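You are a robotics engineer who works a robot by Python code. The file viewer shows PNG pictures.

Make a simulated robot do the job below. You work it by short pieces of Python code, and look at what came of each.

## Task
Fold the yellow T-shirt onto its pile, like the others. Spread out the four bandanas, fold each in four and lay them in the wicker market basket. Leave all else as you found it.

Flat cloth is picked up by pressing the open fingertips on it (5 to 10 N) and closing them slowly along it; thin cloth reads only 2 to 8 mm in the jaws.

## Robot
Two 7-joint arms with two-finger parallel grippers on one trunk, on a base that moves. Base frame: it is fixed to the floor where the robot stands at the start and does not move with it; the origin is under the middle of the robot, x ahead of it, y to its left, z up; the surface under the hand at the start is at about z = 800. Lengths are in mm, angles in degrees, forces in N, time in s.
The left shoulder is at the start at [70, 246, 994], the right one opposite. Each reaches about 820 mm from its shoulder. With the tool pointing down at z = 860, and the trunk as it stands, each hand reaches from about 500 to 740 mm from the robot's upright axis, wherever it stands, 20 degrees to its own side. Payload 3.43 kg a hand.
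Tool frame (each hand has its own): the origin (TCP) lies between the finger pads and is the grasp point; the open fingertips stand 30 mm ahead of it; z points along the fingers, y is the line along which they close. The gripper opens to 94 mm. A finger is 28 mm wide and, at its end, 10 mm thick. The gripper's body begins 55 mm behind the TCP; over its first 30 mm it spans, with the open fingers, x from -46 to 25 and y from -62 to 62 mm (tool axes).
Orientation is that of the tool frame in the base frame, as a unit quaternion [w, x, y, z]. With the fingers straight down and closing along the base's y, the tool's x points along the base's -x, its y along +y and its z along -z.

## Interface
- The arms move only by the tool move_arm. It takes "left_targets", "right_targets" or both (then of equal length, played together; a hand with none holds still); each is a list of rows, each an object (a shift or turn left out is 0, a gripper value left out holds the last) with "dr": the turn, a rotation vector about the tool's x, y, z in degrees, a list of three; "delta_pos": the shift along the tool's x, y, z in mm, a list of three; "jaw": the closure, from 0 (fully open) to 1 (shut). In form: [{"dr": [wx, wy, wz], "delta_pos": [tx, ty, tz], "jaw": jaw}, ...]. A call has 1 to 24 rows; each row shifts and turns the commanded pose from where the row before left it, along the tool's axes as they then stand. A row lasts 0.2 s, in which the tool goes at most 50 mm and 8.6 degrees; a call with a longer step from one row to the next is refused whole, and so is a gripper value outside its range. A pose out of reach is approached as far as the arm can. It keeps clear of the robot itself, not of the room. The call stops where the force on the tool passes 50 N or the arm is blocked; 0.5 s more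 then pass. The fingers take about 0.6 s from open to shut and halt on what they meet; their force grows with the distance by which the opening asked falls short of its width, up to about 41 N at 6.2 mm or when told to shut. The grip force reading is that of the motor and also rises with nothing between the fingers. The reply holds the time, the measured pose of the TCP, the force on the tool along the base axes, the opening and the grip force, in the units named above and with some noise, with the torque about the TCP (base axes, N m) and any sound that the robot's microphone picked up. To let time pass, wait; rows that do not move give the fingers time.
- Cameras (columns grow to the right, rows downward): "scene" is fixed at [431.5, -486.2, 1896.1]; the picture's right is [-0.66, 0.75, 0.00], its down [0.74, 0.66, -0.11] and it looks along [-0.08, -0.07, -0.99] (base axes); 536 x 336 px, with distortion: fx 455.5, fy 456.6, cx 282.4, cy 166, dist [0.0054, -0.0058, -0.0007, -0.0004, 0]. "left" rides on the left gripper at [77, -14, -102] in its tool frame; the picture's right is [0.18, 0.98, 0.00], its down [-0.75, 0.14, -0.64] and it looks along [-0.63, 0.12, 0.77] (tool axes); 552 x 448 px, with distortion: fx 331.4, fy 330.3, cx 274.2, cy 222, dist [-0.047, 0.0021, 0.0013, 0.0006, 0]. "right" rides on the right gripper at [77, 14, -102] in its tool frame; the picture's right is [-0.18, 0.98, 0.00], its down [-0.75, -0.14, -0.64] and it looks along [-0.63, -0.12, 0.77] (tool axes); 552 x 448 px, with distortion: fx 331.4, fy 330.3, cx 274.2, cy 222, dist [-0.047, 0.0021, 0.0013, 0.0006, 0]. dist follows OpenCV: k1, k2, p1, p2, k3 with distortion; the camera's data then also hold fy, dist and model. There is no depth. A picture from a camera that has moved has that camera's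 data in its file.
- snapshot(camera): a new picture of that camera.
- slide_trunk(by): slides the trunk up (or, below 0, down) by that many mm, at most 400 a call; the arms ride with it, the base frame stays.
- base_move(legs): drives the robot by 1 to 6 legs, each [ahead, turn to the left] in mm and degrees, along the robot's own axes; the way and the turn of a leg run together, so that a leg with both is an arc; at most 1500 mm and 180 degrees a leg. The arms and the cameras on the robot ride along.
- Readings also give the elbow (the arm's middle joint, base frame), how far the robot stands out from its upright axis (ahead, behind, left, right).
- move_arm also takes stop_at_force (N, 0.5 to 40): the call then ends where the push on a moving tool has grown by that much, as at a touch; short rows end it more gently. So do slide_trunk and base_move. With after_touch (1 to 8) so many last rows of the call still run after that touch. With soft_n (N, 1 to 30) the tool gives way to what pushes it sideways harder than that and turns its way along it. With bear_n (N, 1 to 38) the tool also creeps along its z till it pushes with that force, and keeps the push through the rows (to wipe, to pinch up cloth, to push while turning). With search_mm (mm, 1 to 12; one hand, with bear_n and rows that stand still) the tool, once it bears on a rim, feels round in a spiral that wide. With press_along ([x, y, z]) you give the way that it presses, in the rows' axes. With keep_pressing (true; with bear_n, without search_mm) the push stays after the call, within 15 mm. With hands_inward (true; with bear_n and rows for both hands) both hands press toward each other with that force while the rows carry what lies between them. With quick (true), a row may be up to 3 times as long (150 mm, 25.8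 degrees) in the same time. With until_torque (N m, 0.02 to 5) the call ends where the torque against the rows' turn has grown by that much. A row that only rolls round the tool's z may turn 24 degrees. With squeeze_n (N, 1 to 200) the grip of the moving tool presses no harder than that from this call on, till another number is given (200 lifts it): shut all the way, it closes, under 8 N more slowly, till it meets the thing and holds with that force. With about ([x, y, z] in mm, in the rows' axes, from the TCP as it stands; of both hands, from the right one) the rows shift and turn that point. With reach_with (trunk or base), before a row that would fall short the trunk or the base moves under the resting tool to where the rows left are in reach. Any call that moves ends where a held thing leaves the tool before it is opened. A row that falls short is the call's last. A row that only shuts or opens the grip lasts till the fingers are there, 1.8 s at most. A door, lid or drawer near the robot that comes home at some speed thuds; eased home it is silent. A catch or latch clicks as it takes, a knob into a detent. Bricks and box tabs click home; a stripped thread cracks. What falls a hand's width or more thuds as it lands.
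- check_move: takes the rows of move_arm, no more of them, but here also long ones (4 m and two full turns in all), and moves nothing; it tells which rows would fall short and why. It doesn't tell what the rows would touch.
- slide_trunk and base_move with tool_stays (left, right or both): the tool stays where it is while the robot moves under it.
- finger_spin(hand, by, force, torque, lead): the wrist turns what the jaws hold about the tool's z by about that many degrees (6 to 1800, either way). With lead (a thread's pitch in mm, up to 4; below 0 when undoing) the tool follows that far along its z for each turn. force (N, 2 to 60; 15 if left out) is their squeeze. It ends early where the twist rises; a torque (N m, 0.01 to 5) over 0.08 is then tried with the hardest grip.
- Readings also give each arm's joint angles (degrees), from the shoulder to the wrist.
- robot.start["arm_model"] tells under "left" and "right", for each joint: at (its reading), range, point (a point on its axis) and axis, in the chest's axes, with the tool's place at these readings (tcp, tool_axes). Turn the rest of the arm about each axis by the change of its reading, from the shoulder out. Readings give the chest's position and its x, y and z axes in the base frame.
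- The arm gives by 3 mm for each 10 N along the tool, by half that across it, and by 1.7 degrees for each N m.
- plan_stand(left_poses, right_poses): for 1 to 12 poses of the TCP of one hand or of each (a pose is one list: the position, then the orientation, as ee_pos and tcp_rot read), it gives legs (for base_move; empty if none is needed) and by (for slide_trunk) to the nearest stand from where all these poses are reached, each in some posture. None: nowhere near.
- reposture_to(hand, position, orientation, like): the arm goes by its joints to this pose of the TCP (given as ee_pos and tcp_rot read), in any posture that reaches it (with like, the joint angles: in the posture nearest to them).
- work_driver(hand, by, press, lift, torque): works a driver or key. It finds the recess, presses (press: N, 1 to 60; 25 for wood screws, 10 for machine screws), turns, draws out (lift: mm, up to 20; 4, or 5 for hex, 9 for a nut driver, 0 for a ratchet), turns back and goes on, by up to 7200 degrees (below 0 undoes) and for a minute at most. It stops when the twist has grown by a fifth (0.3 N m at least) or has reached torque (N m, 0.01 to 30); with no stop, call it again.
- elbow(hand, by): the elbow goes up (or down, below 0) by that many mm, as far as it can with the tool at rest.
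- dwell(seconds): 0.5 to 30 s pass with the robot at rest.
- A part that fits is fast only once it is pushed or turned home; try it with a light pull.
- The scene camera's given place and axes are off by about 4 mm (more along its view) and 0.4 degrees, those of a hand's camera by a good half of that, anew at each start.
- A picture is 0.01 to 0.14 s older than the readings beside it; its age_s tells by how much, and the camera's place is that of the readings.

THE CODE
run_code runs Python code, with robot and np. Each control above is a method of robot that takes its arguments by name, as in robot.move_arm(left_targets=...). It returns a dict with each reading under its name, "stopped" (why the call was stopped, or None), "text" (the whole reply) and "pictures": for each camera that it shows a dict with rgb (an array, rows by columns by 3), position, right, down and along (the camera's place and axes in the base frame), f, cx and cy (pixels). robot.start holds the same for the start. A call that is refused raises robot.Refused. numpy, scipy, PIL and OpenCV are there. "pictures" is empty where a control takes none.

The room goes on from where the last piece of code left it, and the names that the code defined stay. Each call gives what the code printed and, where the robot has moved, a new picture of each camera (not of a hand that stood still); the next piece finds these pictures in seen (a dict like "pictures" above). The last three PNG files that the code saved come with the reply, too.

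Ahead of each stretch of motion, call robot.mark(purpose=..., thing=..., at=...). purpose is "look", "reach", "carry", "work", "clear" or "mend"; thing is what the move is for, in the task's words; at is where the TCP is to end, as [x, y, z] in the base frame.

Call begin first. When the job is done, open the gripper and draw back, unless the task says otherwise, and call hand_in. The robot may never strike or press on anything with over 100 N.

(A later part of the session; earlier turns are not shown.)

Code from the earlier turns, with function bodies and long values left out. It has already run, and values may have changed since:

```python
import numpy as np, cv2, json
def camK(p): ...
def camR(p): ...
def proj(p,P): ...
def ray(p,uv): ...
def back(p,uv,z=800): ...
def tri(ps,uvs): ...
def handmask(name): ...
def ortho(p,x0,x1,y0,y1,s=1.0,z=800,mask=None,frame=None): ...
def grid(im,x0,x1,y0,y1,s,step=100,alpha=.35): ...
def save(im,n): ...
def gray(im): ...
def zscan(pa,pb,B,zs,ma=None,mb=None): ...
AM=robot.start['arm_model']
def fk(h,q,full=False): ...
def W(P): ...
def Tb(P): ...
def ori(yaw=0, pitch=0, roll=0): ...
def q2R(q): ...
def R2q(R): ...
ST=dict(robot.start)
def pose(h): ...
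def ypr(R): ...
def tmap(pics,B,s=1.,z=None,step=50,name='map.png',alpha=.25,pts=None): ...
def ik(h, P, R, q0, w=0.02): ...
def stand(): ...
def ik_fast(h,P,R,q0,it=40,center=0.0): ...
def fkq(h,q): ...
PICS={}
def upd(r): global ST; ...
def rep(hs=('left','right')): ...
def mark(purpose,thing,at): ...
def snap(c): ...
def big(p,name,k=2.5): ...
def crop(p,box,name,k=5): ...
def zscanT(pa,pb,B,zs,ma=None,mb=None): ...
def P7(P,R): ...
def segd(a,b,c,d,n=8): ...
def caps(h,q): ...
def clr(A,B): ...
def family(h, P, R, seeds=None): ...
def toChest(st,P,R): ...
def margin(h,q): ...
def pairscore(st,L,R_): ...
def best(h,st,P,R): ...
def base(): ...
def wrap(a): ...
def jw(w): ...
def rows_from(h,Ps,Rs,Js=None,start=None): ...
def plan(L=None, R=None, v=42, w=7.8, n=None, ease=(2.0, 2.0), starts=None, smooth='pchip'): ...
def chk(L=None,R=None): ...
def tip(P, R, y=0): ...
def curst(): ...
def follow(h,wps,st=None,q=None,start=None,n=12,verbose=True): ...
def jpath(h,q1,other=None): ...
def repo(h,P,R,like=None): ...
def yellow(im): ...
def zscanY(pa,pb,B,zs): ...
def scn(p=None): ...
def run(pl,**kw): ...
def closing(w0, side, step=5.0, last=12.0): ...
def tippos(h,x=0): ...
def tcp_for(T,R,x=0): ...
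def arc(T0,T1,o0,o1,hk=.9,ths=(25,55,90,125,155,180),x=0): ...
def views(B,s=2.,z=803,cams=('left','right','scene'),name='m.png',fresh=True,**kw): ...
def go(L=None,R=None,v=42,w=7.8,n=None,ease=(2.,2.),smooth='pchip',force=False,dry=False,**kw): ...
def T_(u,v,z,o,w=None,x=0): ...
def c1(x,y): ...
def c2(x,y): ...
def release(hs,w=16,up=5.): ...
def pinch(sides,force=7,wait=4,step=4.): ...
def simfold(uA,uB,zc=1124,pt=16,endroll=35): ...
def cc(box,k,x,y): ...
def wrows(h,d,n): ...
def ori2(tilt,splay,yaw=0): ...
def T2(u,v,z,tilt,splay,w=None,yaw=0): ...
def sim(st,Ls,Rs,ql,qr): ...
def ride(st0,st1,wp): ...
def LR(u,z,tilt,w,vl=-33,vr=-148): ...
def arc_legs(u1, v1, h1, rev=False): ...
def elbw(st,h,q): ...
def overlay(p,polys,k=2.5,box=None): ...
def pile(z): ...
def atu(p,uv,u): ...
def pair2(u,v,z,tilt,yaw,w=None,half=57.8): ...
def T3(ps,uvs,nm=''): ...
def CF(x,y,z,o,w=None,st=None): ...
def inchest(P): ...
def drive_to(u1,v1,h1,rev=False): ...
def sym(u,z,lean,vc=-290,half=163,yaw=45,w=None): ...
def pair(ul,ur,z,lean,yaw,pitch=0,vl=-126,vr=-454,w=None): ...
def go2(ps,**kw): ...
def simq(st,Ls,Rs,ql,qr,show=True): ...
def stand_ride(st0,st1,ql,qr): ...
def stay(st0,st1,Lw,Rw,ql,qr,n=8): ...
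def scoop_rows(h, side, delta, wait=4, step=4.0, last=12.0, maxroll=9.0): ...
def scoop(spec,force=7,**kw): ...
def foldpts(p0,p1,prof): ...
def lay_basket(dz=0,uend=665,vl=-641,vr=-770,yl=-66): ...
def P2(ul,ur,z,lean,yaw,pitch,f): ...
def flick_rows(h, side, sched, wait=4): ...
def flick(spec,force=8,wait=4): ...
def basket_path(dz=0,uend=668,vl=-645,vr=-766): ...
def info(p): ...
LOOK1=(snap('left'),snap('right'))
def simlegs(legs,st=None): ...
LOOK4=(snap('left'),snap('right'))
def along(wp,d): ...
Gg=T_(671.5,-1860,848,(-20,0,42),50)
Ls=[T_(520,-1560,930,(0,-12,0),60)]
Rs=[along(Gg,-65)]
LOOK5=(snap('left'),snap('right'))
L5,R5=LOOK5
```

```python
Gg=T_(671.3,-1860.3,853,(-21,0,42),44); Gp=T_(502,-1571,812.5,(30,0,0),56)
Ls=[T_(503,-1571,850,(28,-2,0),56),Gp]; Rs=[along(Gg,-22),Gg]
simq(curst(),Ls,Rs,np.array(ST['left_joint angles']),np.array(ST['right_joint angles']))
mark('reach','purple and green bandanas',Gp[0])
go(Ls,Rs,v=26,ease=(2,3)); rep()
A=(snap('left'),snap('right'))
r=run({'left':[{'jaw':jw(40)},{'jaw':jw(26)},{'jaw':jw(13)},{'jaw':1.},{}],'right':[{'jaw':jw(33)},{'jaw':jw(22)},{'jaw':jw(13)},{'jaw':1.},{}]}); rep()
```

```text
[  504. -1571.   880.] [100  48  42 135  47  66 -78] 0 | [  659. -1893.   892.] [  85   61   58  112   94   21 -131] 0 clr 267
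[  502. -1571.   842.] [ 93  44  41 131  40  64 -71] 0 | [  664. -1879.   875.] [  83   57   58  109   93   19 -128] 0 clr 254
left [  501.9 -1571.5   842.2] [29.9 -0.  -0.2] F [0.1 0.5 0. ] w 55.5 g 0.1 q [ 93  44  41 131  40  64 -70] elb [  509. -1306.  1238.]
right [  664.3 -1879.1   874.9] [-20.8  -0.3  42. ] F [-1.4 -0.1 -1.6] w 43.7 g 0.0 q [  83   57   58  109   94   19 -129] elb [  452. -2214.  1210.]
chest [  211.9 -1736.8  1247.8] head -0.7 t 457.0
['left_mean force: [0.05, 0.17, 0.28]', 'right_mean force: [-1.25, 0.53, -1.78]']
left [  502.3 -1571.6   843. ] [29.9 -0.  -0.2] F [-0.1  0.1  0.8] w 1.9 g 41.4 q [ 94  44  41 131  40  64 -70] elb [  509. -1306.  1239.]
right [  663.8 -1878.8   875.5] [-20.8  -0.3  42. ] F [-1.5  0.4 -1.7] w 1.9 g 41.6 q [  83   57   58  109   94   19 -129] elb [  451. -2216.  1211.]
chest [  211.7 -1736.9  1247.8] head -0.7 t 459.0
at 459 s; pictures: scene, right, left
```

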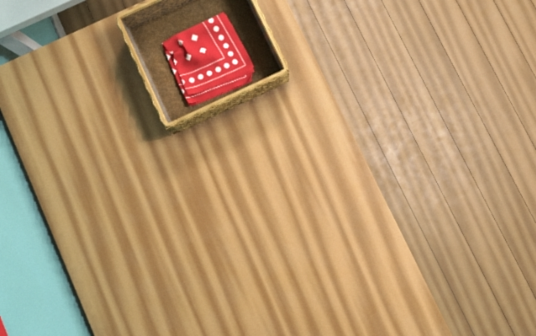

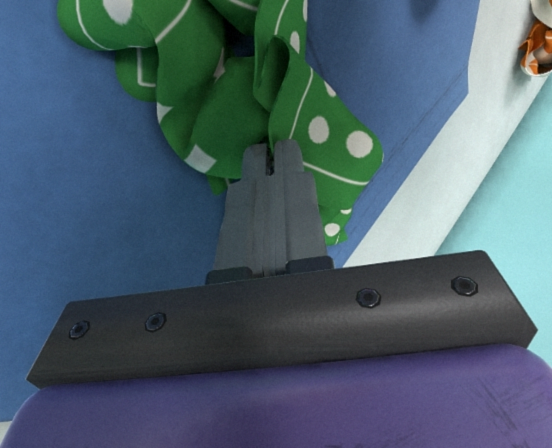

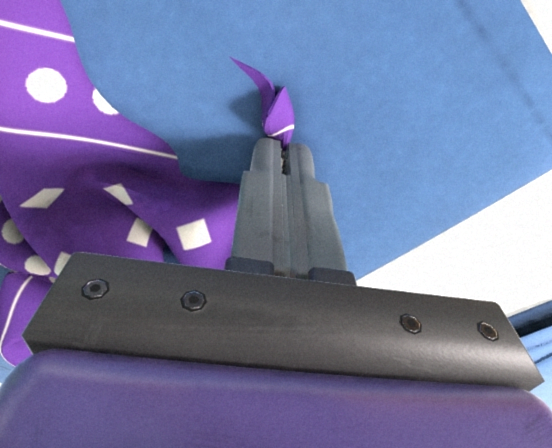

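```python
mark('carry','purple and green bandanas to the work table',[620,-1570,1330])
Ls=[T_(560,-1580,925,(25,-4,0))]; Rs=[T_(675,-1850,960,(-26,0,28))]
simq(curst(),Ls,Rs,np.array(ST['left_joint angles']),np.array(ST['right_joint angles']))
go(Ls,Rs,v=20,ease=(2,1)); rep()
```

```text
[  562. -1579.   955.] [111  49  49 130  69  72 -98] 0 | [  669. -1863.   986.] [ 107   53   55  120   77   45 -103] 0 clr 207
left [  561.4 -1578.9   954.4] [24.9 -3.9 -0.1] F [-0.2  0.2 -0.7] w 1.9 g 41.2 q [111  49  49 131  68  72 -98] elb [  487. -1290.  1303.]
right [  668.4 -1862.4   986.2] [-25.7   0.   28.2] F [-0.7 -0.1 -1.8] w 1.9 g 41.1 q [ 105   54   57  120   76   46 -103] elb [  464. -2206.  1282.]
chest [  211.8 -1736.8  1248.2] head -0.7 t 461.2
at 461 s; pictures: scene, right, left
```

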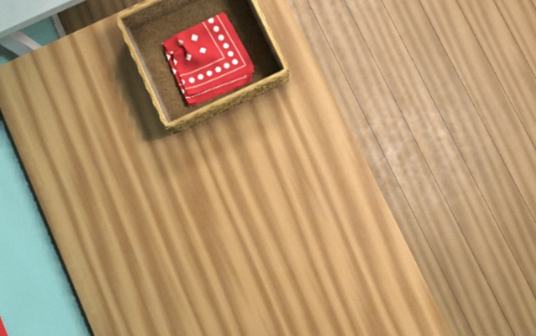

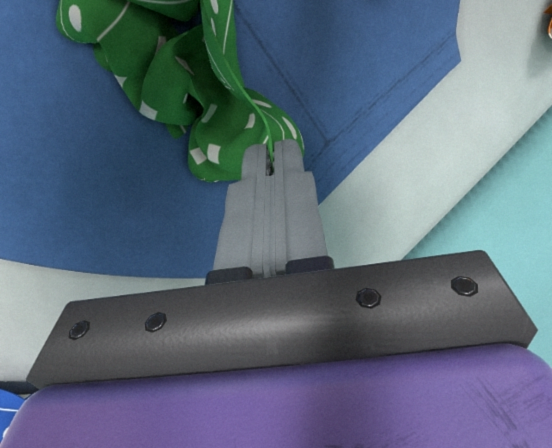

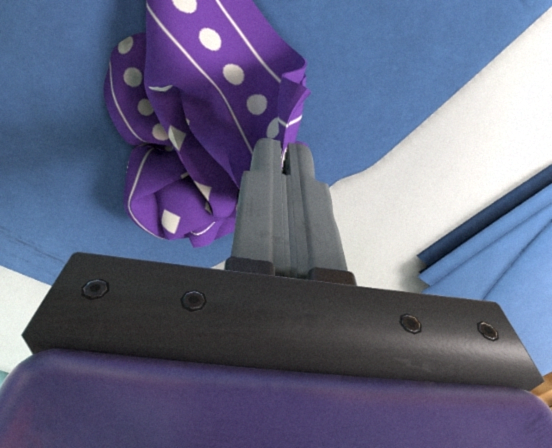

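```python
rep()
a=snap('left')['rgb']; b=snap('right')['rgb']; save(np.hstack([a,b]),'c1_hands.png')
p=snap('scene'); crop(p,(0,0,536,336),'c1_scene.png',k=2)
```

```text
left [  561.4 -1578.9   954.4] [24.9 -3.9 -0.1] F [-0.2  0.2 -0.7] w 1.9 g 41.2 q [111  49  49 131  68  72 -98] elb [  487. -1290.  1303.]
right [  668.4 -1862.4   986.2] [-25.7   0.   28.2] F [-0.7 -0.1 -1.8] w 1.9 g 41.1 q [ 105   54   57  120   76   46 -103] elb [  464. -2206.  1282.]
chest [  211.8 -1736.8  1248.2] head -0.7 t 461.2
at 461 s; pictures: c1_hands.png, c1_scene.png
```

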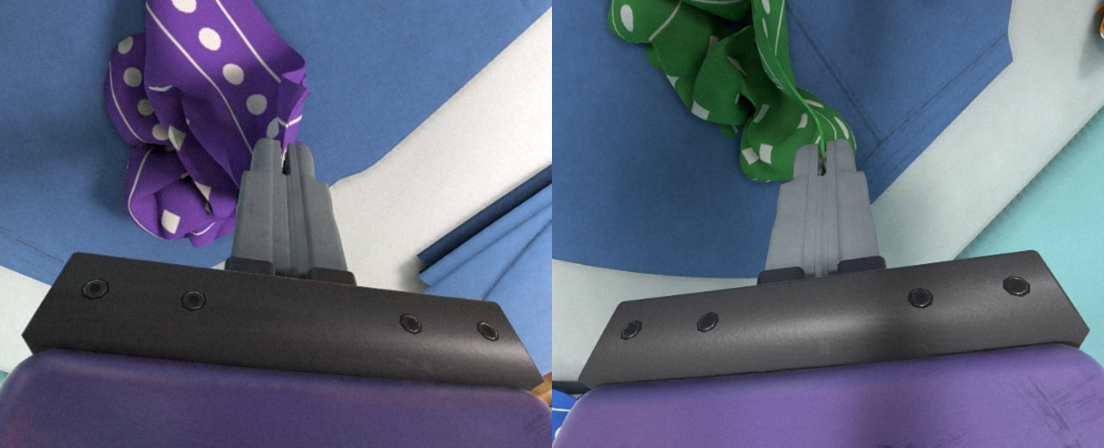

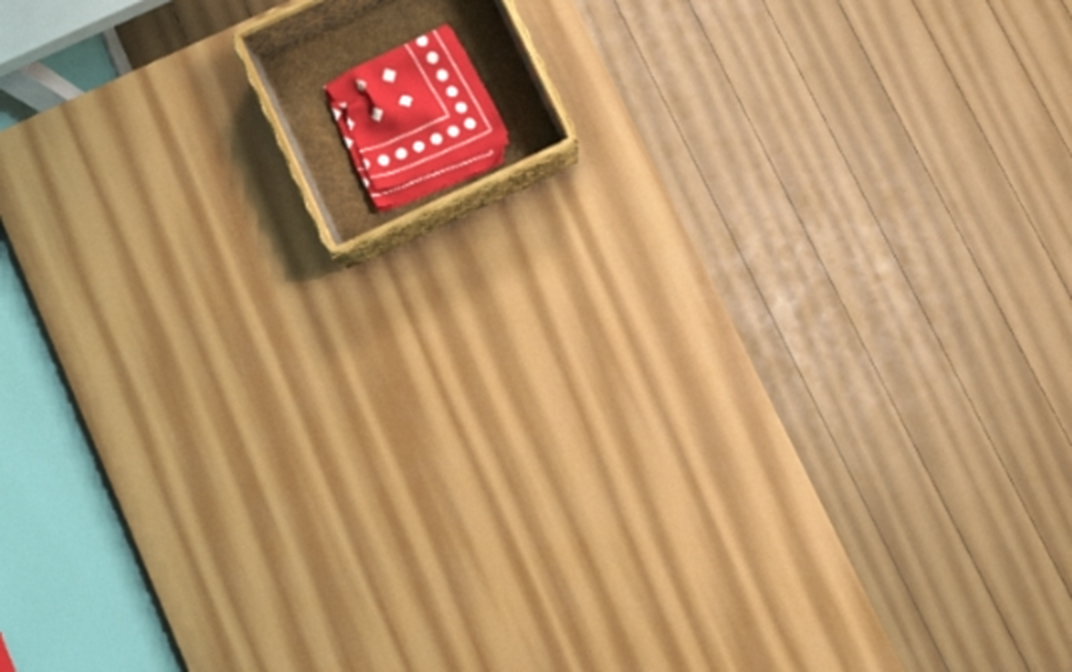

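```python
st=curst(); print(st)
print(tippos('left'),tippos('right'))
Ls=[T_(565,-1578,1050,(24,4,0)),T_(590,-1570,1200,(18,22,0)),T_(620,-1560,1335,(10,42,0))]
Rs=[T_(660,-1850,1075,(-24,6,22)),T_(650,-1870,1210,(-20,22,12)),T_(630,-1890,1335,(-12,42,0))]
ql=np.array(ST['left_joint angles']); qr=np.array(ST['right_joint angles'])
simq(st,Ls,Rs,ql,qr)
go(Ls,Rs,dry=True)
print(np.array(AM['left']['range']).T)
```

```text
(np.float64(211.77661756718788), np.float64(-1736.7632493382052), np.float64(-0.7094896122659698), np.float64(1248.2))
[  559.51180001 -1579.7362773    924.4694607 ] [  674.54057067 -1849.60606294   959.77205051]
[  563. -1579.  1080.] [ 130   53   56  138   75   88 -104] 0 | [  653. -1859.  1103.] [ 122   54   62  126   80   66 -107] 0 clr 186
[  579. -1573.  1228.] [ 151   52   65  136   78  103 -119] 0 | [  638. -1872.  1237.] [ 144   49   66  126   80   88 -117] 0 clr 171
[  600. -1563.  1357.] [ 165   52   68  128   72  108 -135] 0 | [  610. -1886.  1357.] [ 163   44   68  124   74  103 -130] 0 clr 169
12 rows: every row is in reach
[[ -66.  -23. -147.    2. -164. -164. -172.]
 [ 170.  147.  147.  144.  164.  164.  172.]]
at 461 s; pictures: scene
```

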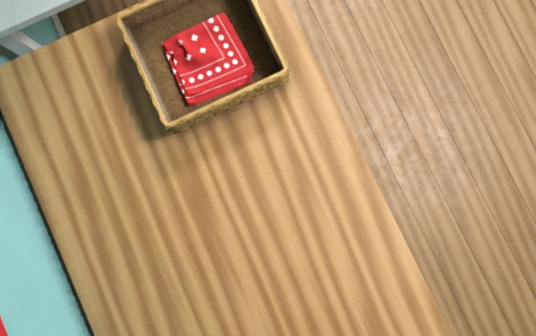

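```python
Ls=[T_(568,-1578,1050,(24,6,0)),T_(605,-1570,1200,(16,32,0)),T_(660,-1560,1335,(5,58,0))]
Rs=[T_(660,-1850,1075,(-24,8,22)),T_(660,-1870,1210,(-18,32,12)),T_(665,-1890,1335,(-6,58,0))]
simq(st,Ls,Rs,ql,qr)
mark('carry','the purple and green bandanas',Ls[-1][0])
go(Ls,Rs,v=36); rep()
a=snap('left')['rgb']; b=snap('right')['rgb']
```

```text
[  565. -1579.  1080.] [ 130   52   56  138   74   88 -102] 0 | [  652. -1859.  1103.] [ 123   54   61  128   77   66 -105] 0 clr 183
[  590. -1574.  1225.] [ 152   51   63  140   70  100 -114] 0 | [  643. -1871.  1235.] [ 145   49   64  131   71   85 -112] 0 clr 162
[  635. -1562.  1351.] [ 164   56   64  136   57   95 -127] 0 | [  640. -1887.  1351.] [ 162   48   64  133   59   92 -121] 0 clr 175
left [  636.2 -1562.8  1350.9] [ 4.9 57.7  0.3] F [-0.7 -0.5 -1.5] w 1.9 g 41.0 q [ 153   58   74  136   51  102 -131] elb [  374. -1261.  1403.]
right [  639.2 -1885.   1351.8] [-5.8 58.  -0.7] F [-2.6 -1.2 -0.9] w 1.9 g 40.8 q [ 155   49   72  132   54   99 -124] elb [  374. -2185.  1436.]
chest [  211.8 -1737.   1248.2] head -0.7 t 464.8
at 465 s; pictures: scene, right, left
```

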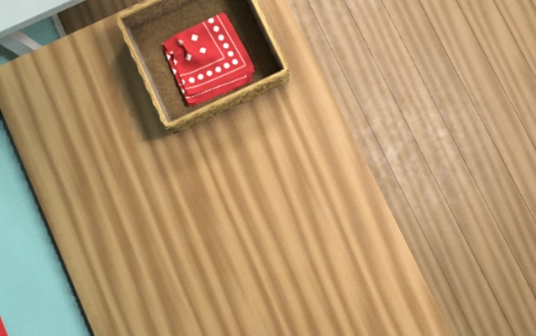

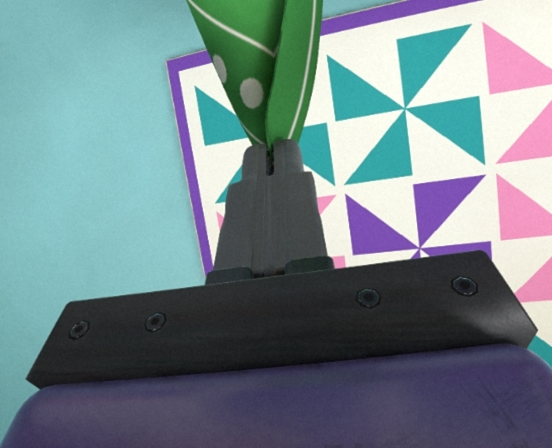

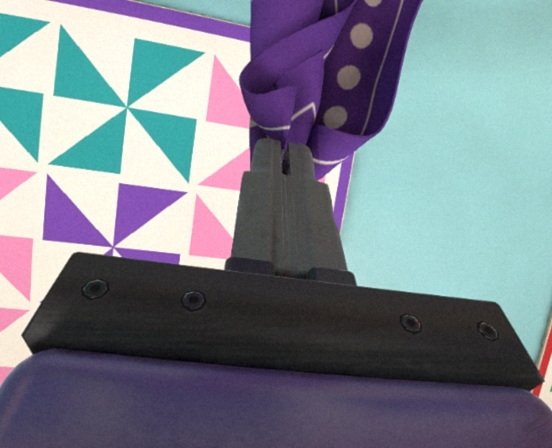

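```python
mark('carry','the purple and green bandanas',(520,-350,1350))
upd(robot.base_move(legs=[[-280,88]])); b=base(); print(np.round(b,1))
# aim at (30,-415)
du,dv=30-b[0],-415-b[1]; ang=np.degrees(np.arctan2(dv,du)); L=min(1500,np.hypot(du,dv)); t=2*(ang-b[2]); print(L,t)
if abs(t)<16:
    upd(robot.base_move(legs=[[float(L),float(t)]])); b=base(); print(np.round(b,1))
    t=-b[2]/1.02; simlegs([[90,-b[2]]])
rep()
```

```text
[   18.7 -1909.5    84.8]
1494.5230002042858 9.530170106682561
[  30.4 -469.9   94.3]
85 -411 0.0
left [-177.3  -61.  1350.8] [99.8 58.   0.7] F [ 0.9 -1.  -1.3] w 1.9 g 40.6 q [ 154   58   73  136   51  102 -131] elb [-454. -347. 1404.]
right [ 143.5  -30.2 1351.6] [89.9 58.3 -1.1] F [ 1.8 -2.9 -0.4] w 1.9 g 41.0 q [ 155   49   72  133   53   99 -124] elb [ 466. -267. 1435.]
chest [  32.5 -468.9 1248.2] head 94.2 t 476.9
at 477 s; pictures: scene, right, left
```

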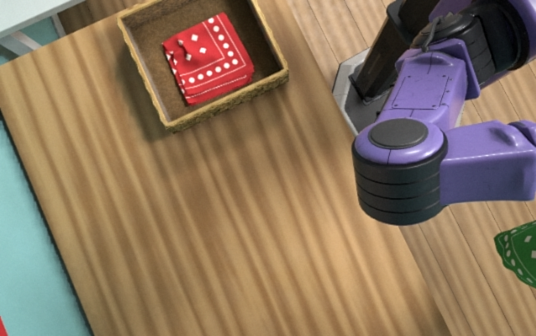

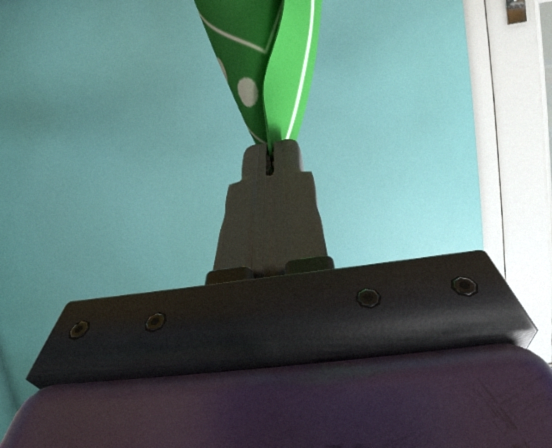

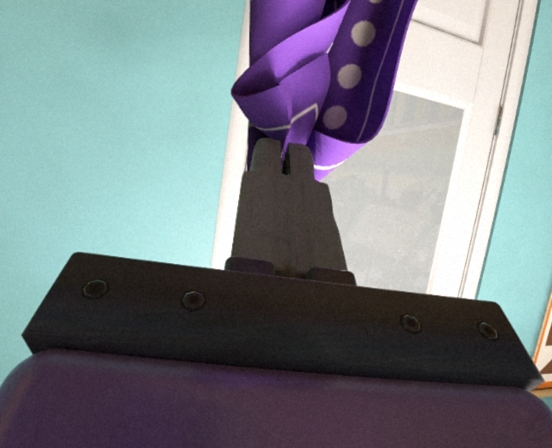

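```python
simlegs([[60,0],[88,-94.3]])
upd(robot.base_move(legs=[[60,0],[88,-93]])); print(np.round(base(),1)); rep()
p=snap('scene'); crop(p,(0,0,536,336),'c2_scene.png',k=2)
```

```text
26 -410 94.3
79 -353 0.0
[  79.7 -351.     1.9]
left [ 497.9 -157.  1350.5] [ 7.1 57.9  0.7] F [-0.9 -0.6 -1.1] w 1.9 g 41.2 q [ 154   58   73  136   51  102 -131] elb [ 223.  132. 1403.]
right [ 515.1 -478.8 1350.9] [-3.  58.3 -1. ] F [-2.7 -2.  -0.8] w 1.9 g 40.8 q [ 155   49   72  132   53   99 -124] elb [ 263. -790. 1436.]
chest [  81.4 -349.3 1248.2] head 1.8 t 485.0
at 485 s; pictures: scene, right, left, c2_scene.png
```

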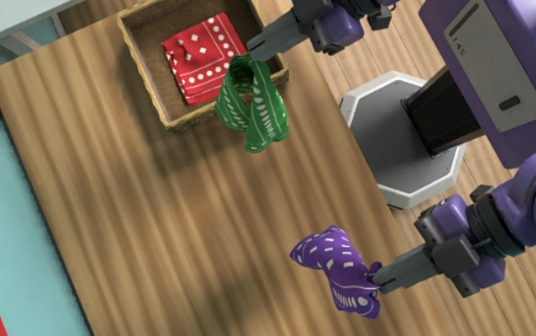

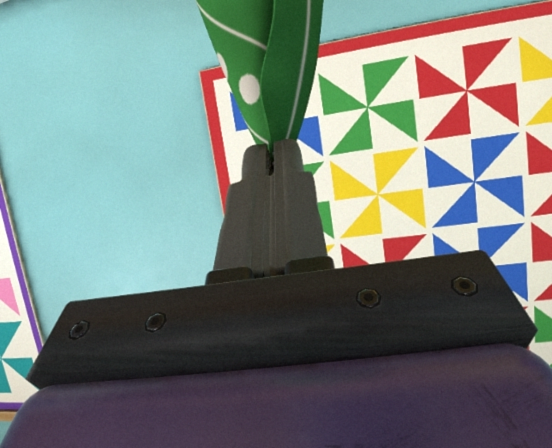

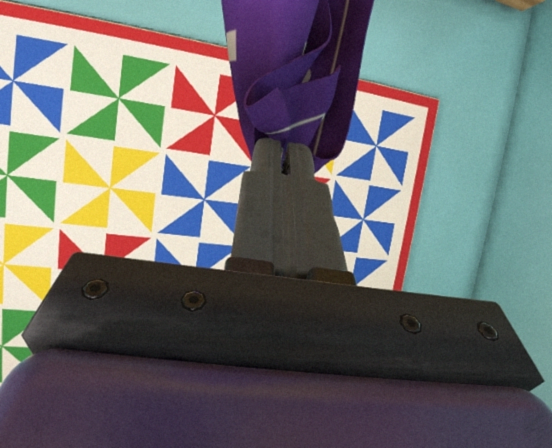

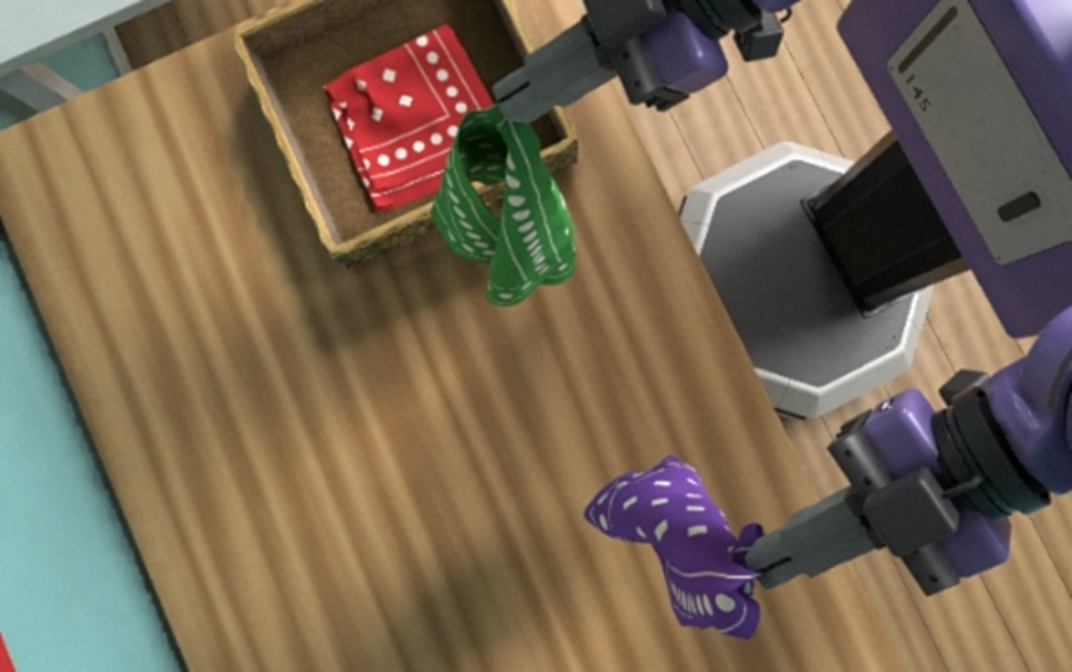

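```python
st=curst(); ql=np.array(ST['left_joint angles']); qr=np.array(ST['right_joint angles'])
L1=[T_(790,35,1275,(-8,42,-8))]; R1=[T_(700,-255,1300,(-32,18,36))]
L2=[T_(745,35,1185,(-12,36,-8)),T_(600,28,1010,(-16,22,-6)),T_(470,18,860,(-16,12,-4)),T_(440,15,822,(-16,10,-3))]
R2=[T_(672,-280,1215,(-38,14,35)),T_(560,-372,1050,(-45,6,30)),T_(465,-445,925,(-45,0,26)),T_(450,-456,905,(-45,0,25))]
simq(st,L1+L2,R1+R2,ql,qr); go(L1+L2,R1+R2,dry=True)
```

```text
[ 771.   42. 1297.] [ 160   66   35   78   79   60 -171] 243 | [ 684. -266. 1323.] [ 119   11   87   70   74   79 -111] 0 clr 372
[ 729.   43. 1209.] [ 169   76   13   92   72   64 -171] 338 | [ 657. -290. 1239.] [114  20  84  89  68  75 -92] 0 clr 364
[ 590.   34. 1038.] [ 169   80    2  116   67   63 -171] 226 | [ 547. -381. 1076.] [105  42  74 124  51  70 -64] 0 clr 328
[465.  22. 889.] [ 139   76    5  120   66   47 -170] 1 | [ 456. -454.  952.] [ 93  59  60 138  33  61 -57] 0 clr 364
[435.  18. 852.] [ 128   75    8  120   58   43 -161] 0 | [ 441. -465.  932.] [ 91  60  57 139  28  60 -56] 0 clr 373
25 rows: left hand would fall short: row 6, 7, 8, 9, 10, 11, 12, 13, 14, 15, 16, 17 (row 6: joint 7 at its end (1 is at the shoulder); short by 25.0 mm and 2.0 degrees; another posture of the arm reaches the last pose; with reach_with the robot looks for a place from which the rows are in reach)
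at 488 s; pictures: scene
```

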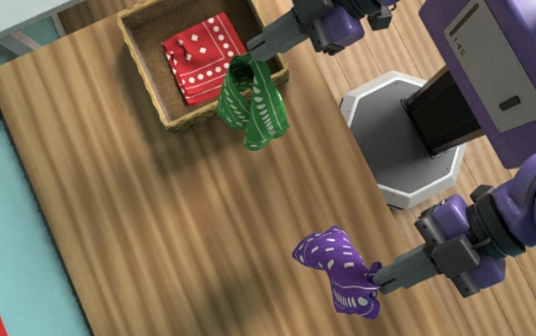

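```python
L1=[T_(460,25,1275,(48,30,-14))]
L2=[T_(500,25,1195,(54,24,-18)),T_(635,20,1020,(60,20,-26)),T_(752,15,865,(60,20,-32)),T_(778,14,824,(60,20,-33))]
simq(st,L1+L2,R1+R2,ql,qr); go(L1+L2,R1+R2,dry=True)
```

```text
[ 445.   19. 1300.] [ 163   88   62  133   42  136 -148] 0 | [ 684. -266. 1323.] [ 119   11   87   70   74   79 -111] 0 clr 216
[ 486.   21. 1221.] [ 155   92   54  134   45  117 -131] 0 | [ 657. -290. 1239.] [114  20  84  89  68  75 -92] 0 clr 209
[ 619.   19. 1045.] [127  71  41 114  53  59 -93] 0 | [ 547. -381. 1076.] [105  42  74 124  51  70 -64] 0 clr 258
[734.  15. 889.] [ 92  45  49  75  61  25 -79] 0 | [ 456. -454.  952.] [ 93  59  60 138  33  61 -57] 0 clr 364
[760.  15. 848.] [ 83  37  51  60  74  18 -87] 0 | [ 441. -465.  932.] [ 91  60  57 139  28  60 -56] 0 clr 373
24 rows: every row is in reach
at 491 s; pictures: scene
```

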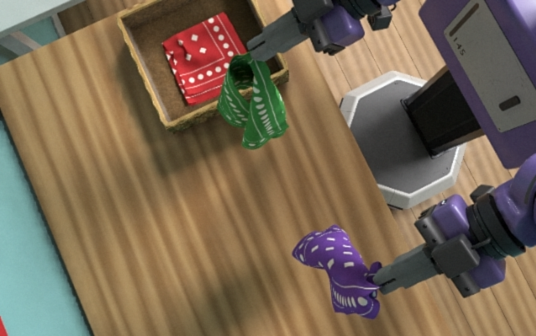

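```python
mark('carry','the purple and green bandanas',R1[-1][0])
go(L1,R1,v=34); 
pA={c:snap(c) for c in ('left','right','scene')}
mark('work','spread out the green bandana, lay the purple one beside it',R2[-1][0])
go(L2,R2,v=30); rep()
views((350,900,-600,200),1.3,name='c3.png')
```

```text
left [758.6  15.6 846.9] [ 60.3  19.9 -32.8] F [-1.1 -0.6  0.1] w 1.9 g 40.6 q [ 81  39  56  60  71  21 -89] elb [ 375.   67. 1194.]
right [ 439.8 -463.8  932.1] [-45.3  -0.3  24.9] F [-0.5 -0.4 -1.5] w 1.9 g 40.9 q [ 92  60  57 139  28  60 -55] elb [ 334. -825. 1236.]
chest [  81.  -349.3 1247.7] head 1.8 t 499.4
at 499 s; pictures: scene, right, left
```

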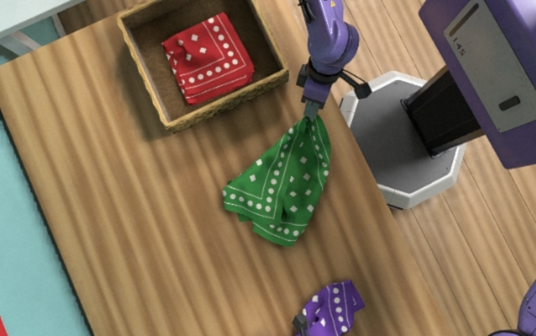

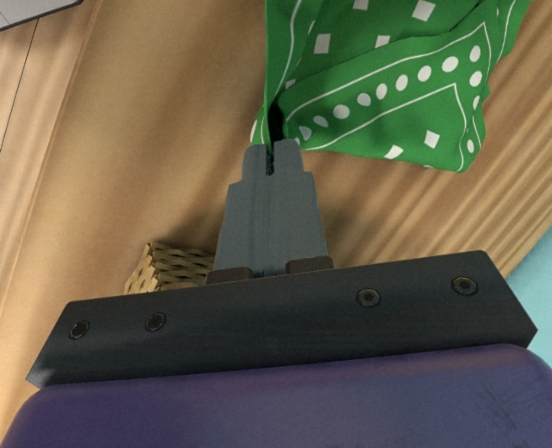

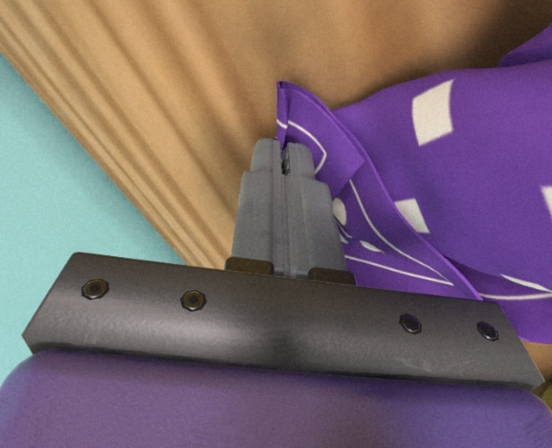

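```python
p=snap('scene'); crop(p,(200,90,380,336),'c4_scene.png',k=4)
tmap([('scene',scn(p))],(400,850,-550,-50),2.2,z=808,name='c4_map.png')
```

```text
at 499 s; pictures: c4_scene.png, c4_map.png
```

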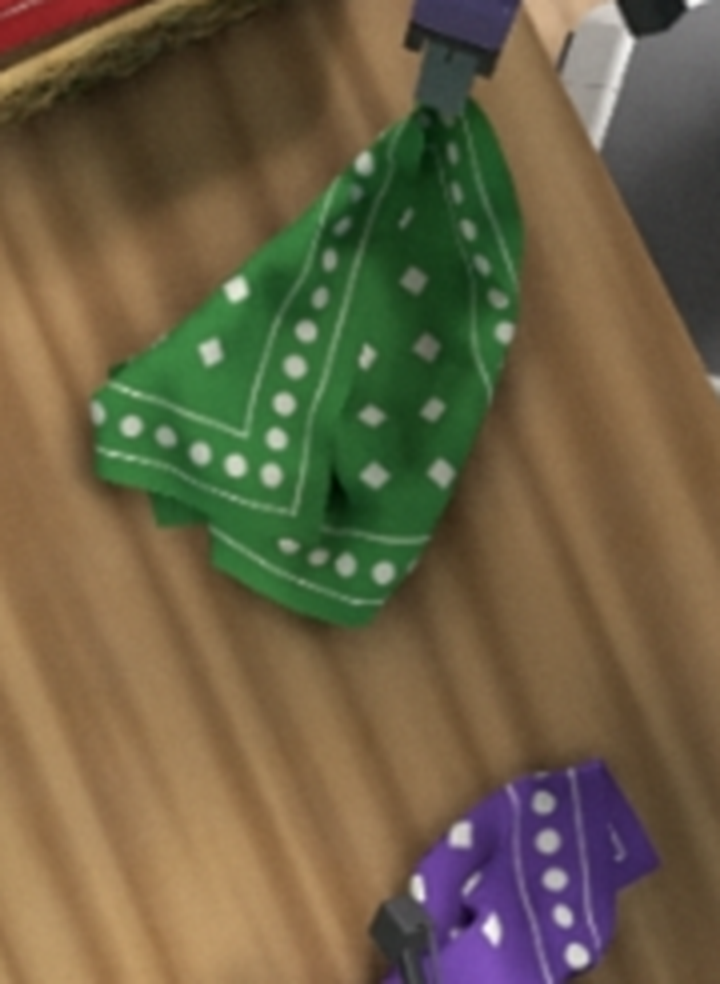

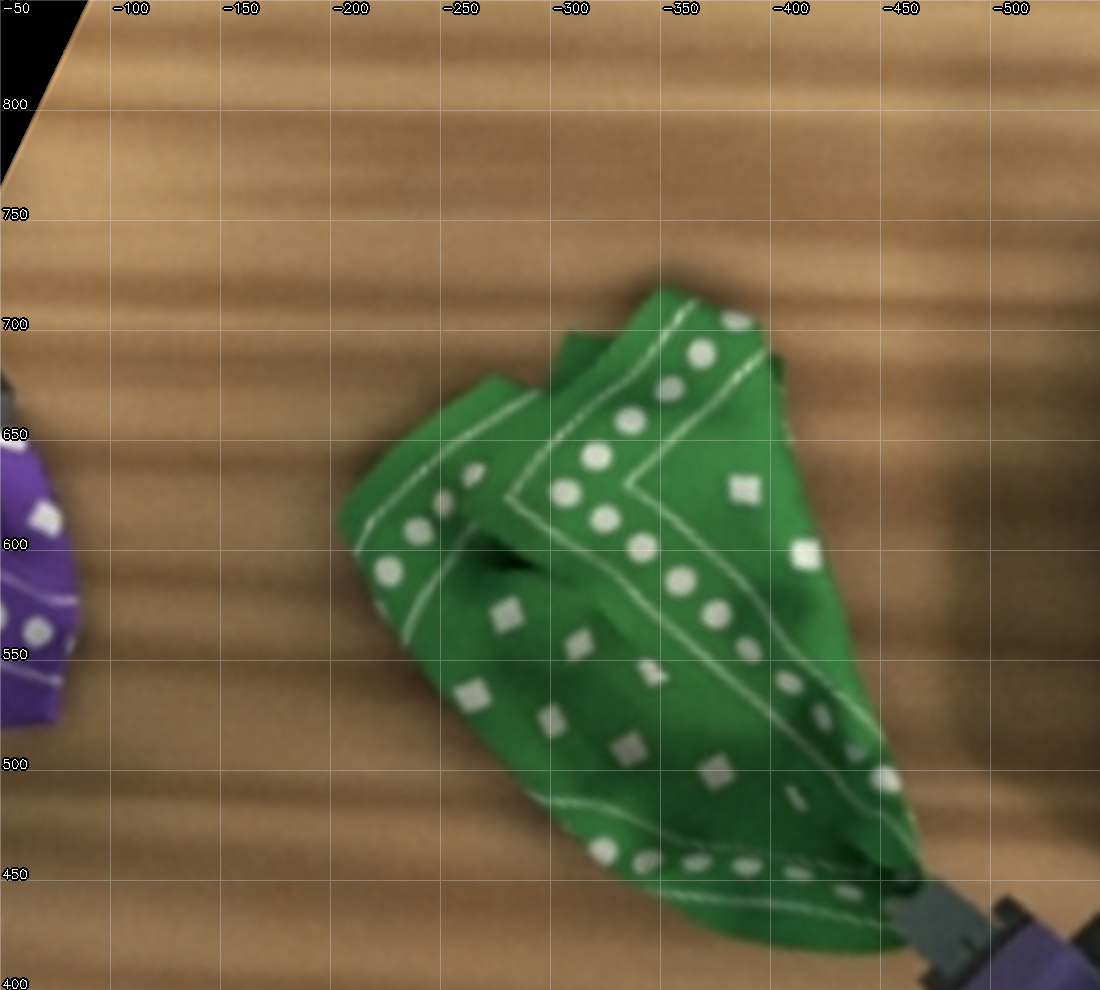

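```python
mark('clear','the purple bandana',(740,0,930))
release(['left'],w=34,up=6)
mark('reach','a second corner of the green bandana',(615,-262,905))
go([T_(765,5,890,(52,14,-24),34),T_(700,-110,925,(28,6,-10),30),T_(612,-262,878,(2,0,0),26)]); rep(['left'])
views((550,700,-340,-190),3.5,z=815,name='c5.png',step=25)
```

```text
left [ 610.7 -261.1  907.2] [2.  0.2 0.2] F [-0.2  0.8  0.5] w 27.8 g 0.1 q [  97   16   54   80   85   69 -140] elb [ 427.  -37. 1266.]
chest [  81.  -349.3 1247.7] head 1.8 t 503.1
at 503 s; pictures: scene, left, c5.png
```

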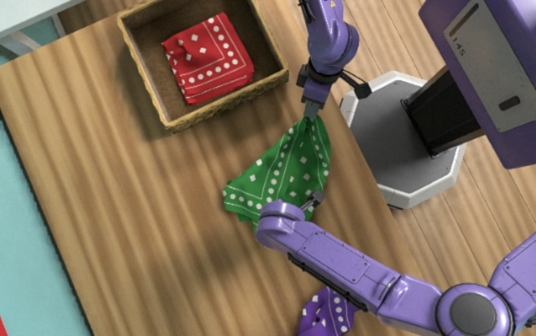

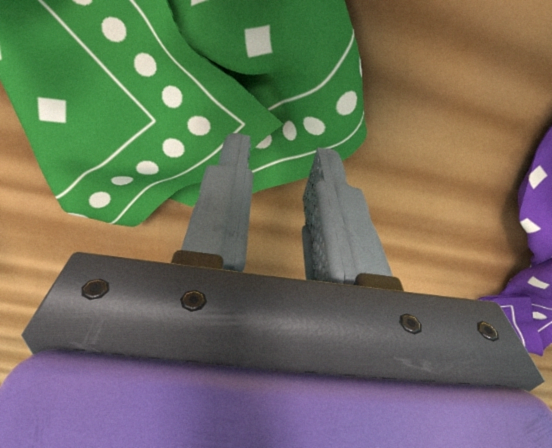

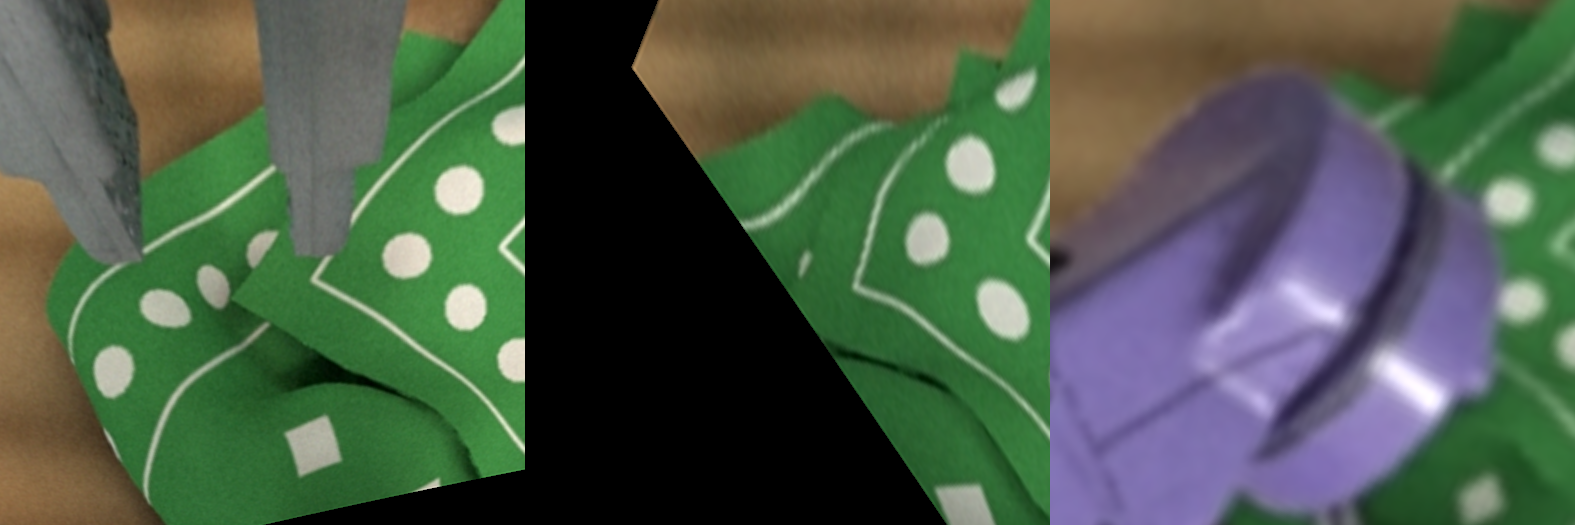

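```python
def trimap(ps,pxs,B,s,z,nm=''):
    A=np.zeros((3,3)); b=np.zeros(3); L=[]
    for p,(x,y) in zip(ps,pxs):
        X=np.array([B[1]-y/s,B[3]-x/s,z]); o=Tb(p['position']); d=(X-o)/np.linalg.norm(X-o); M=np.eye(3)-np.outer(d,d); A+=M; b+=M@o; L.append((M,o))
    X=np.linalg.solve(A,b); print(nm,X.round(1),np.round([np.linalg.norm(M@(X-o)) for M,o in L],1)); return X
pl,pr=PICS['left'],PICS['right']; B=(550,700,-340,-190)
trimap([pl,pr],[(313,281),(331,287)],B,3.5,815,'white corner')
trimap([pl,pr],[(407,256),(402,239)],B,3.5,815,'dot0')
trimap([pl,pr],[(466,307),(477,309)],B,3.5,815,'dot near')
trimap([pl,pr],[(459,190),(444,164)],B,3.5,815,'dot far')
trimap([pl,pr],[(212,286),(279,263)],B,3.5,815,'lower dot')
crop(pl,(180,60,380,200),'c6_l.png',k=5); crop(pr,(430,0,552,120),'c6_r.png',k=6)
```

```text
white corner [ 623.1 -280.3  809.6] [1.2 1.2]
dot0 [ 626.  -306.5  818.7] [1.1 1.1]
dot near [ 614.2 -324.5  812. ] [0.9 0.9]
dot far [ 642.4 -320.3  822.2] [1. 1.]
lower dot [ 628.8 -256.3  805.5] [9.5 9.5]
at 503 s; pictures: c6_l.png, c6_r.png
```

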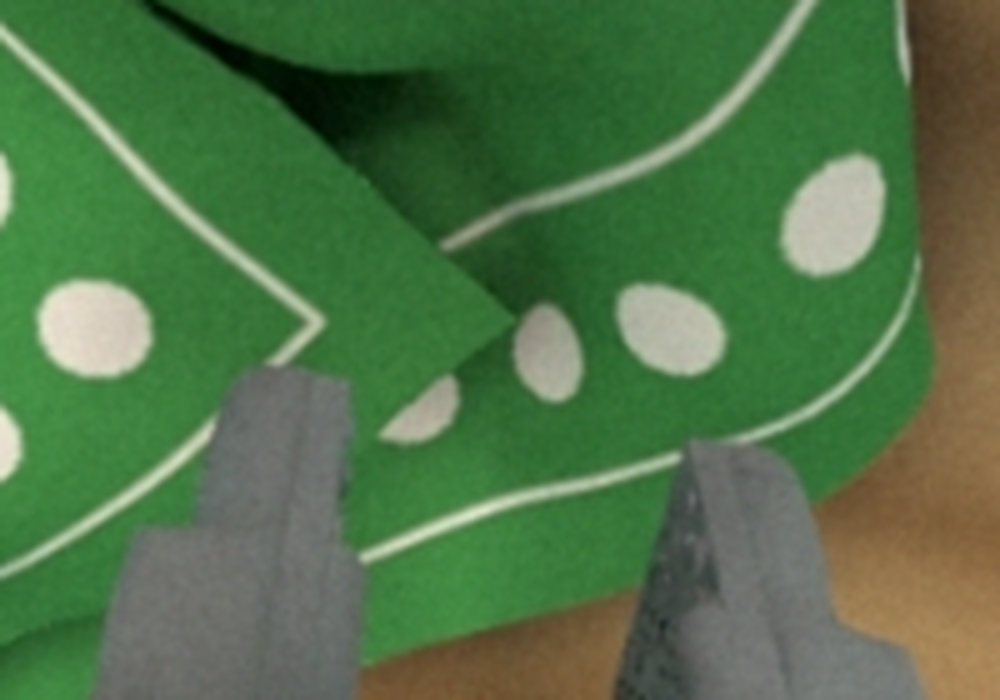

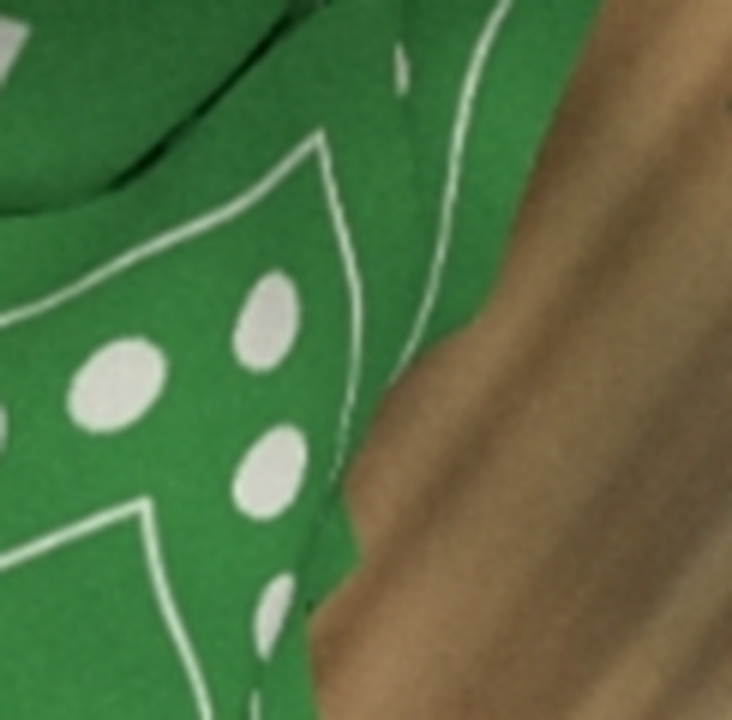

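```python
tip=Tb(back(pl,[(283,124.2)],z=808)[0]); print(tip)
d=np.array([np.cos(np.radians(98)),np.sin(np.radians(98))]); c=tip[:2]+d*(2.5-13.9); print(c)
mark('reach','a second corner of the green bandana',(c[0],c[1],836))
go([T_(c[0]-1,c[1],835,(7,0,1)),T_(c[0],c[1],810,(8,0,1))],v=25); rep(['left'])
p=snap('left'); crop(p,(150,60,420,240),'c7_l.png',k=4)
```

```text
[ 617.93076402 -254.89519589  808.        ]
[ 619.51733737 -266.18425187]
left [ 619.9 -267.2  840.2] [ 8.  -0.5  0.9] F [ 0.1 -0.2  0.6] w 24.8 g 0.2 q [  87   10   54   68   85   66 -137] elb [ 430.  -65. 1216.]
chest [  81.  -349.3 1247.7] head 1.8 t 504.7
at 505 s; pictures: scene, left, c7_l.png
```

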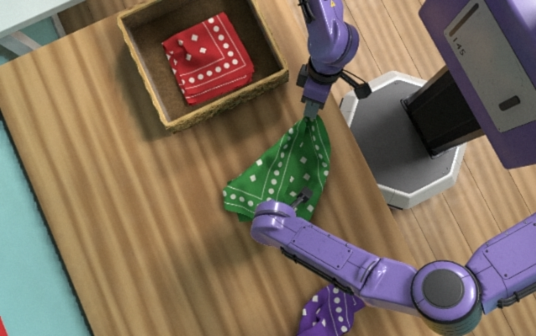

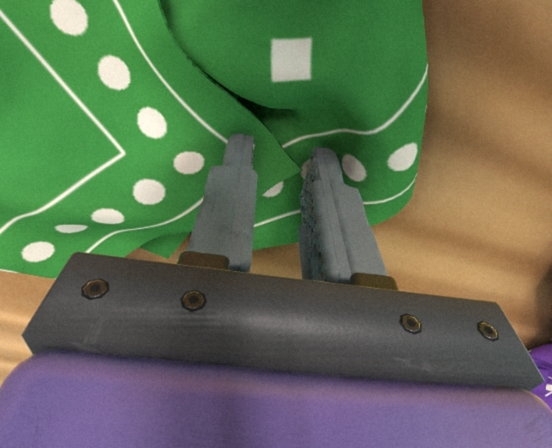

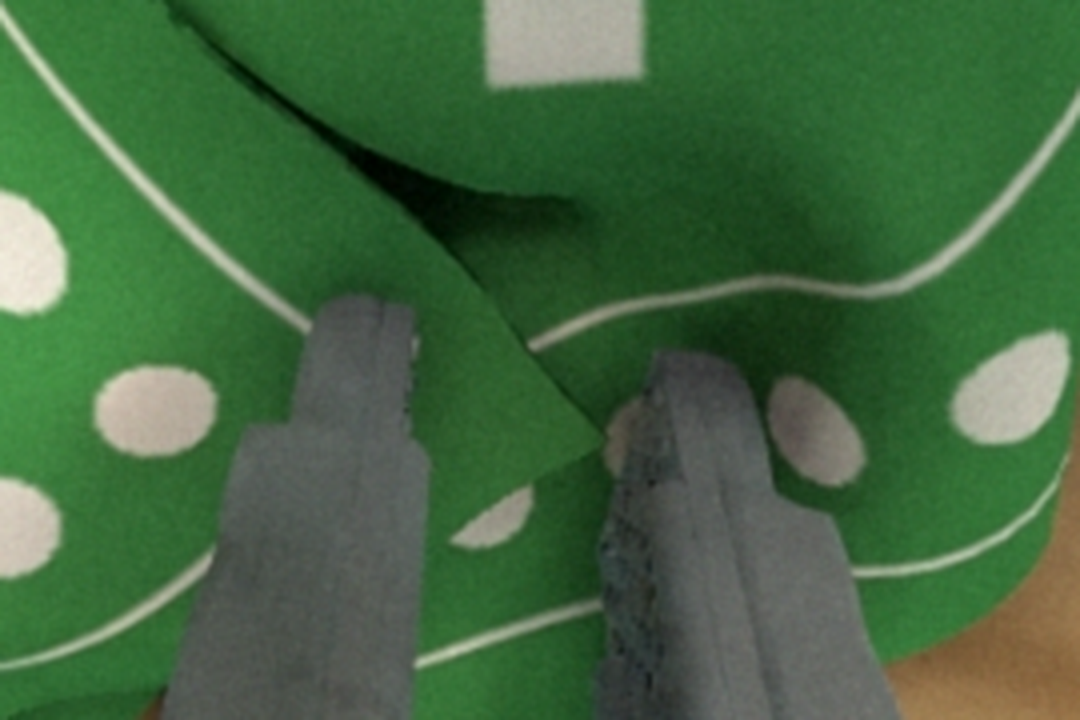

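```python
mark('work','pinch the corner of the green bandana',pose('left')[0])
scoop({'left':(-1,0)},force=5.5); rep(['left']); p1=snap('left')
P,R=pose('left')
mark('work','spread out the green bandana',P+[-4,8,45])
go([(P+[-4,8,45],R)],v=25); rep(['left']); p2=snap('left')
save(np.hstack([cv2.resize(p['rgb'][40:260,130:440],None,fx=2.5,fy=2.5,interpolation=cv2.INTER_CUBIC) for p in (p1,p2)]),'c8.png')
```

```text
['left_mean force: [0.01, 1.49, 2.61]', 'right_mean force: [-0.85, -0.27, -1.43]']
left [ 621.2 -277.1  832.6] [ 8.  -0.5  0.9] F [-1.   1.9  4. ] w 0.0 g 28.7 q [  86    8   54   64   85   66 -138] elb [ 431.  -77. 1208.]
chest [  80.3 -349.3 1247.8] head 1.8 t 506.9
left [ 617.2 -268.9  875.4] [ 8.  -0.3  0.9] F [-0.6 -0.1 -0.3] w 0.0 g 28.0 q [  92   12   54   73   85   68 -136] elb [ 430.  -56. 1241.]
chest [  81.1 -349.4 1247.7] head 1.8 t 508.1
at 508 s; pictures: scene, left, c8.png
```

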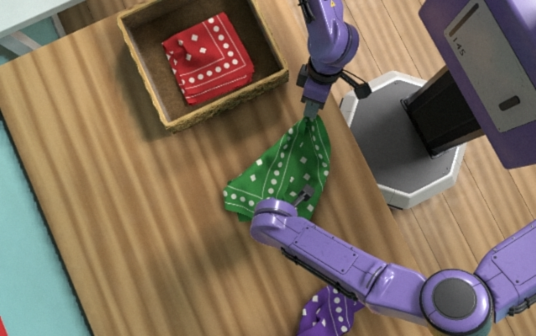

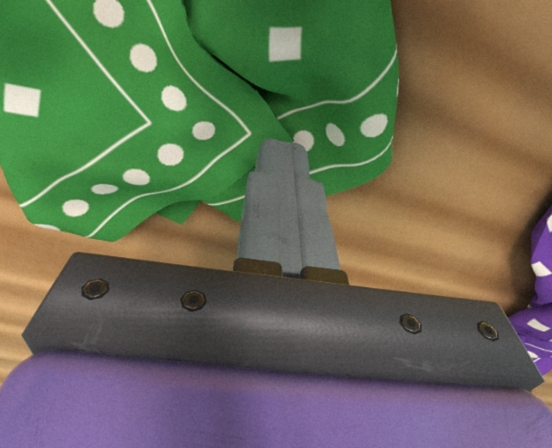

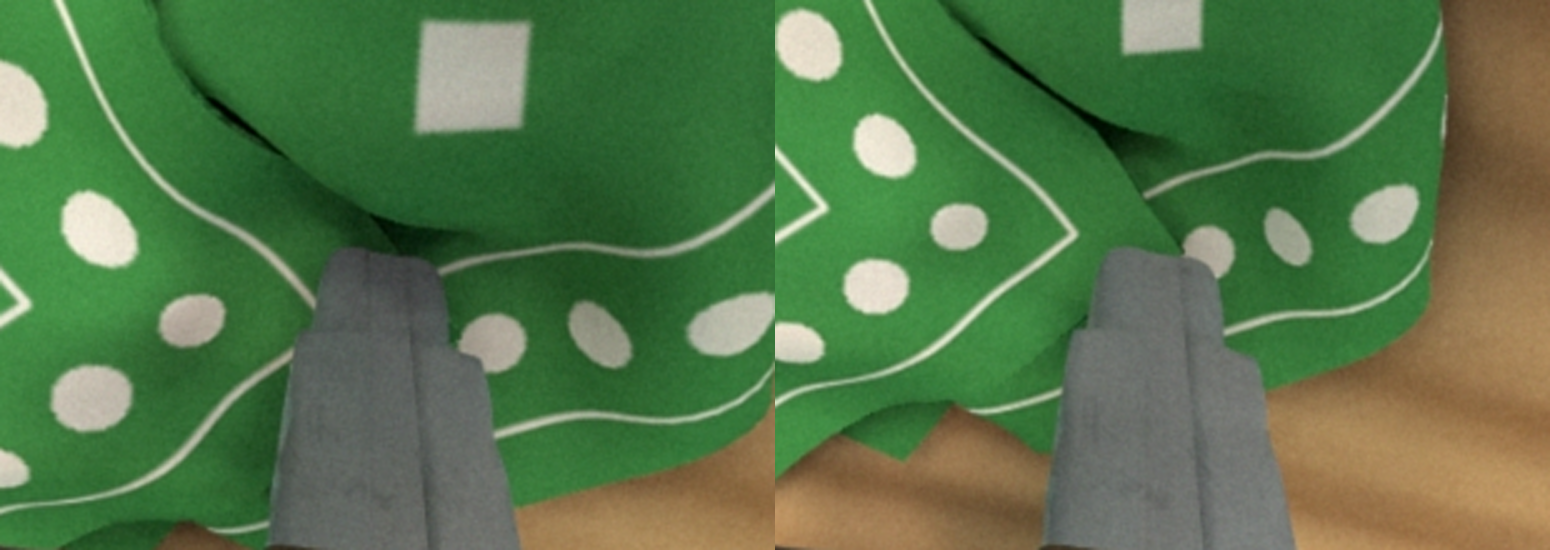

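```python
mark('mend','a second corner of the green bandana',(619.5,-267,842))
go([T_(619.5,-267,828,(8,0,-2),27),T_(619.5,-267,812,(8,0,-3),27)],v=20,n=4); rep(['left'])
p=snap('left'); crop(p,(150,60,420,240),'c9_l.png',k=4)
```

```text
left [ 619.  -265.7  842.2] [ 7.9  0.3 -2.9] F [0.  0.2 0.2] w 27.0 g 0.0 q [  87   13   55   71   84   62 -136] elb [ 428.  -49. 1217.]
chest [  81.2 -349.4 1247.7] head 1.8 t 509.3
at 509 s; pictures: scene, left, c9_l.png
```

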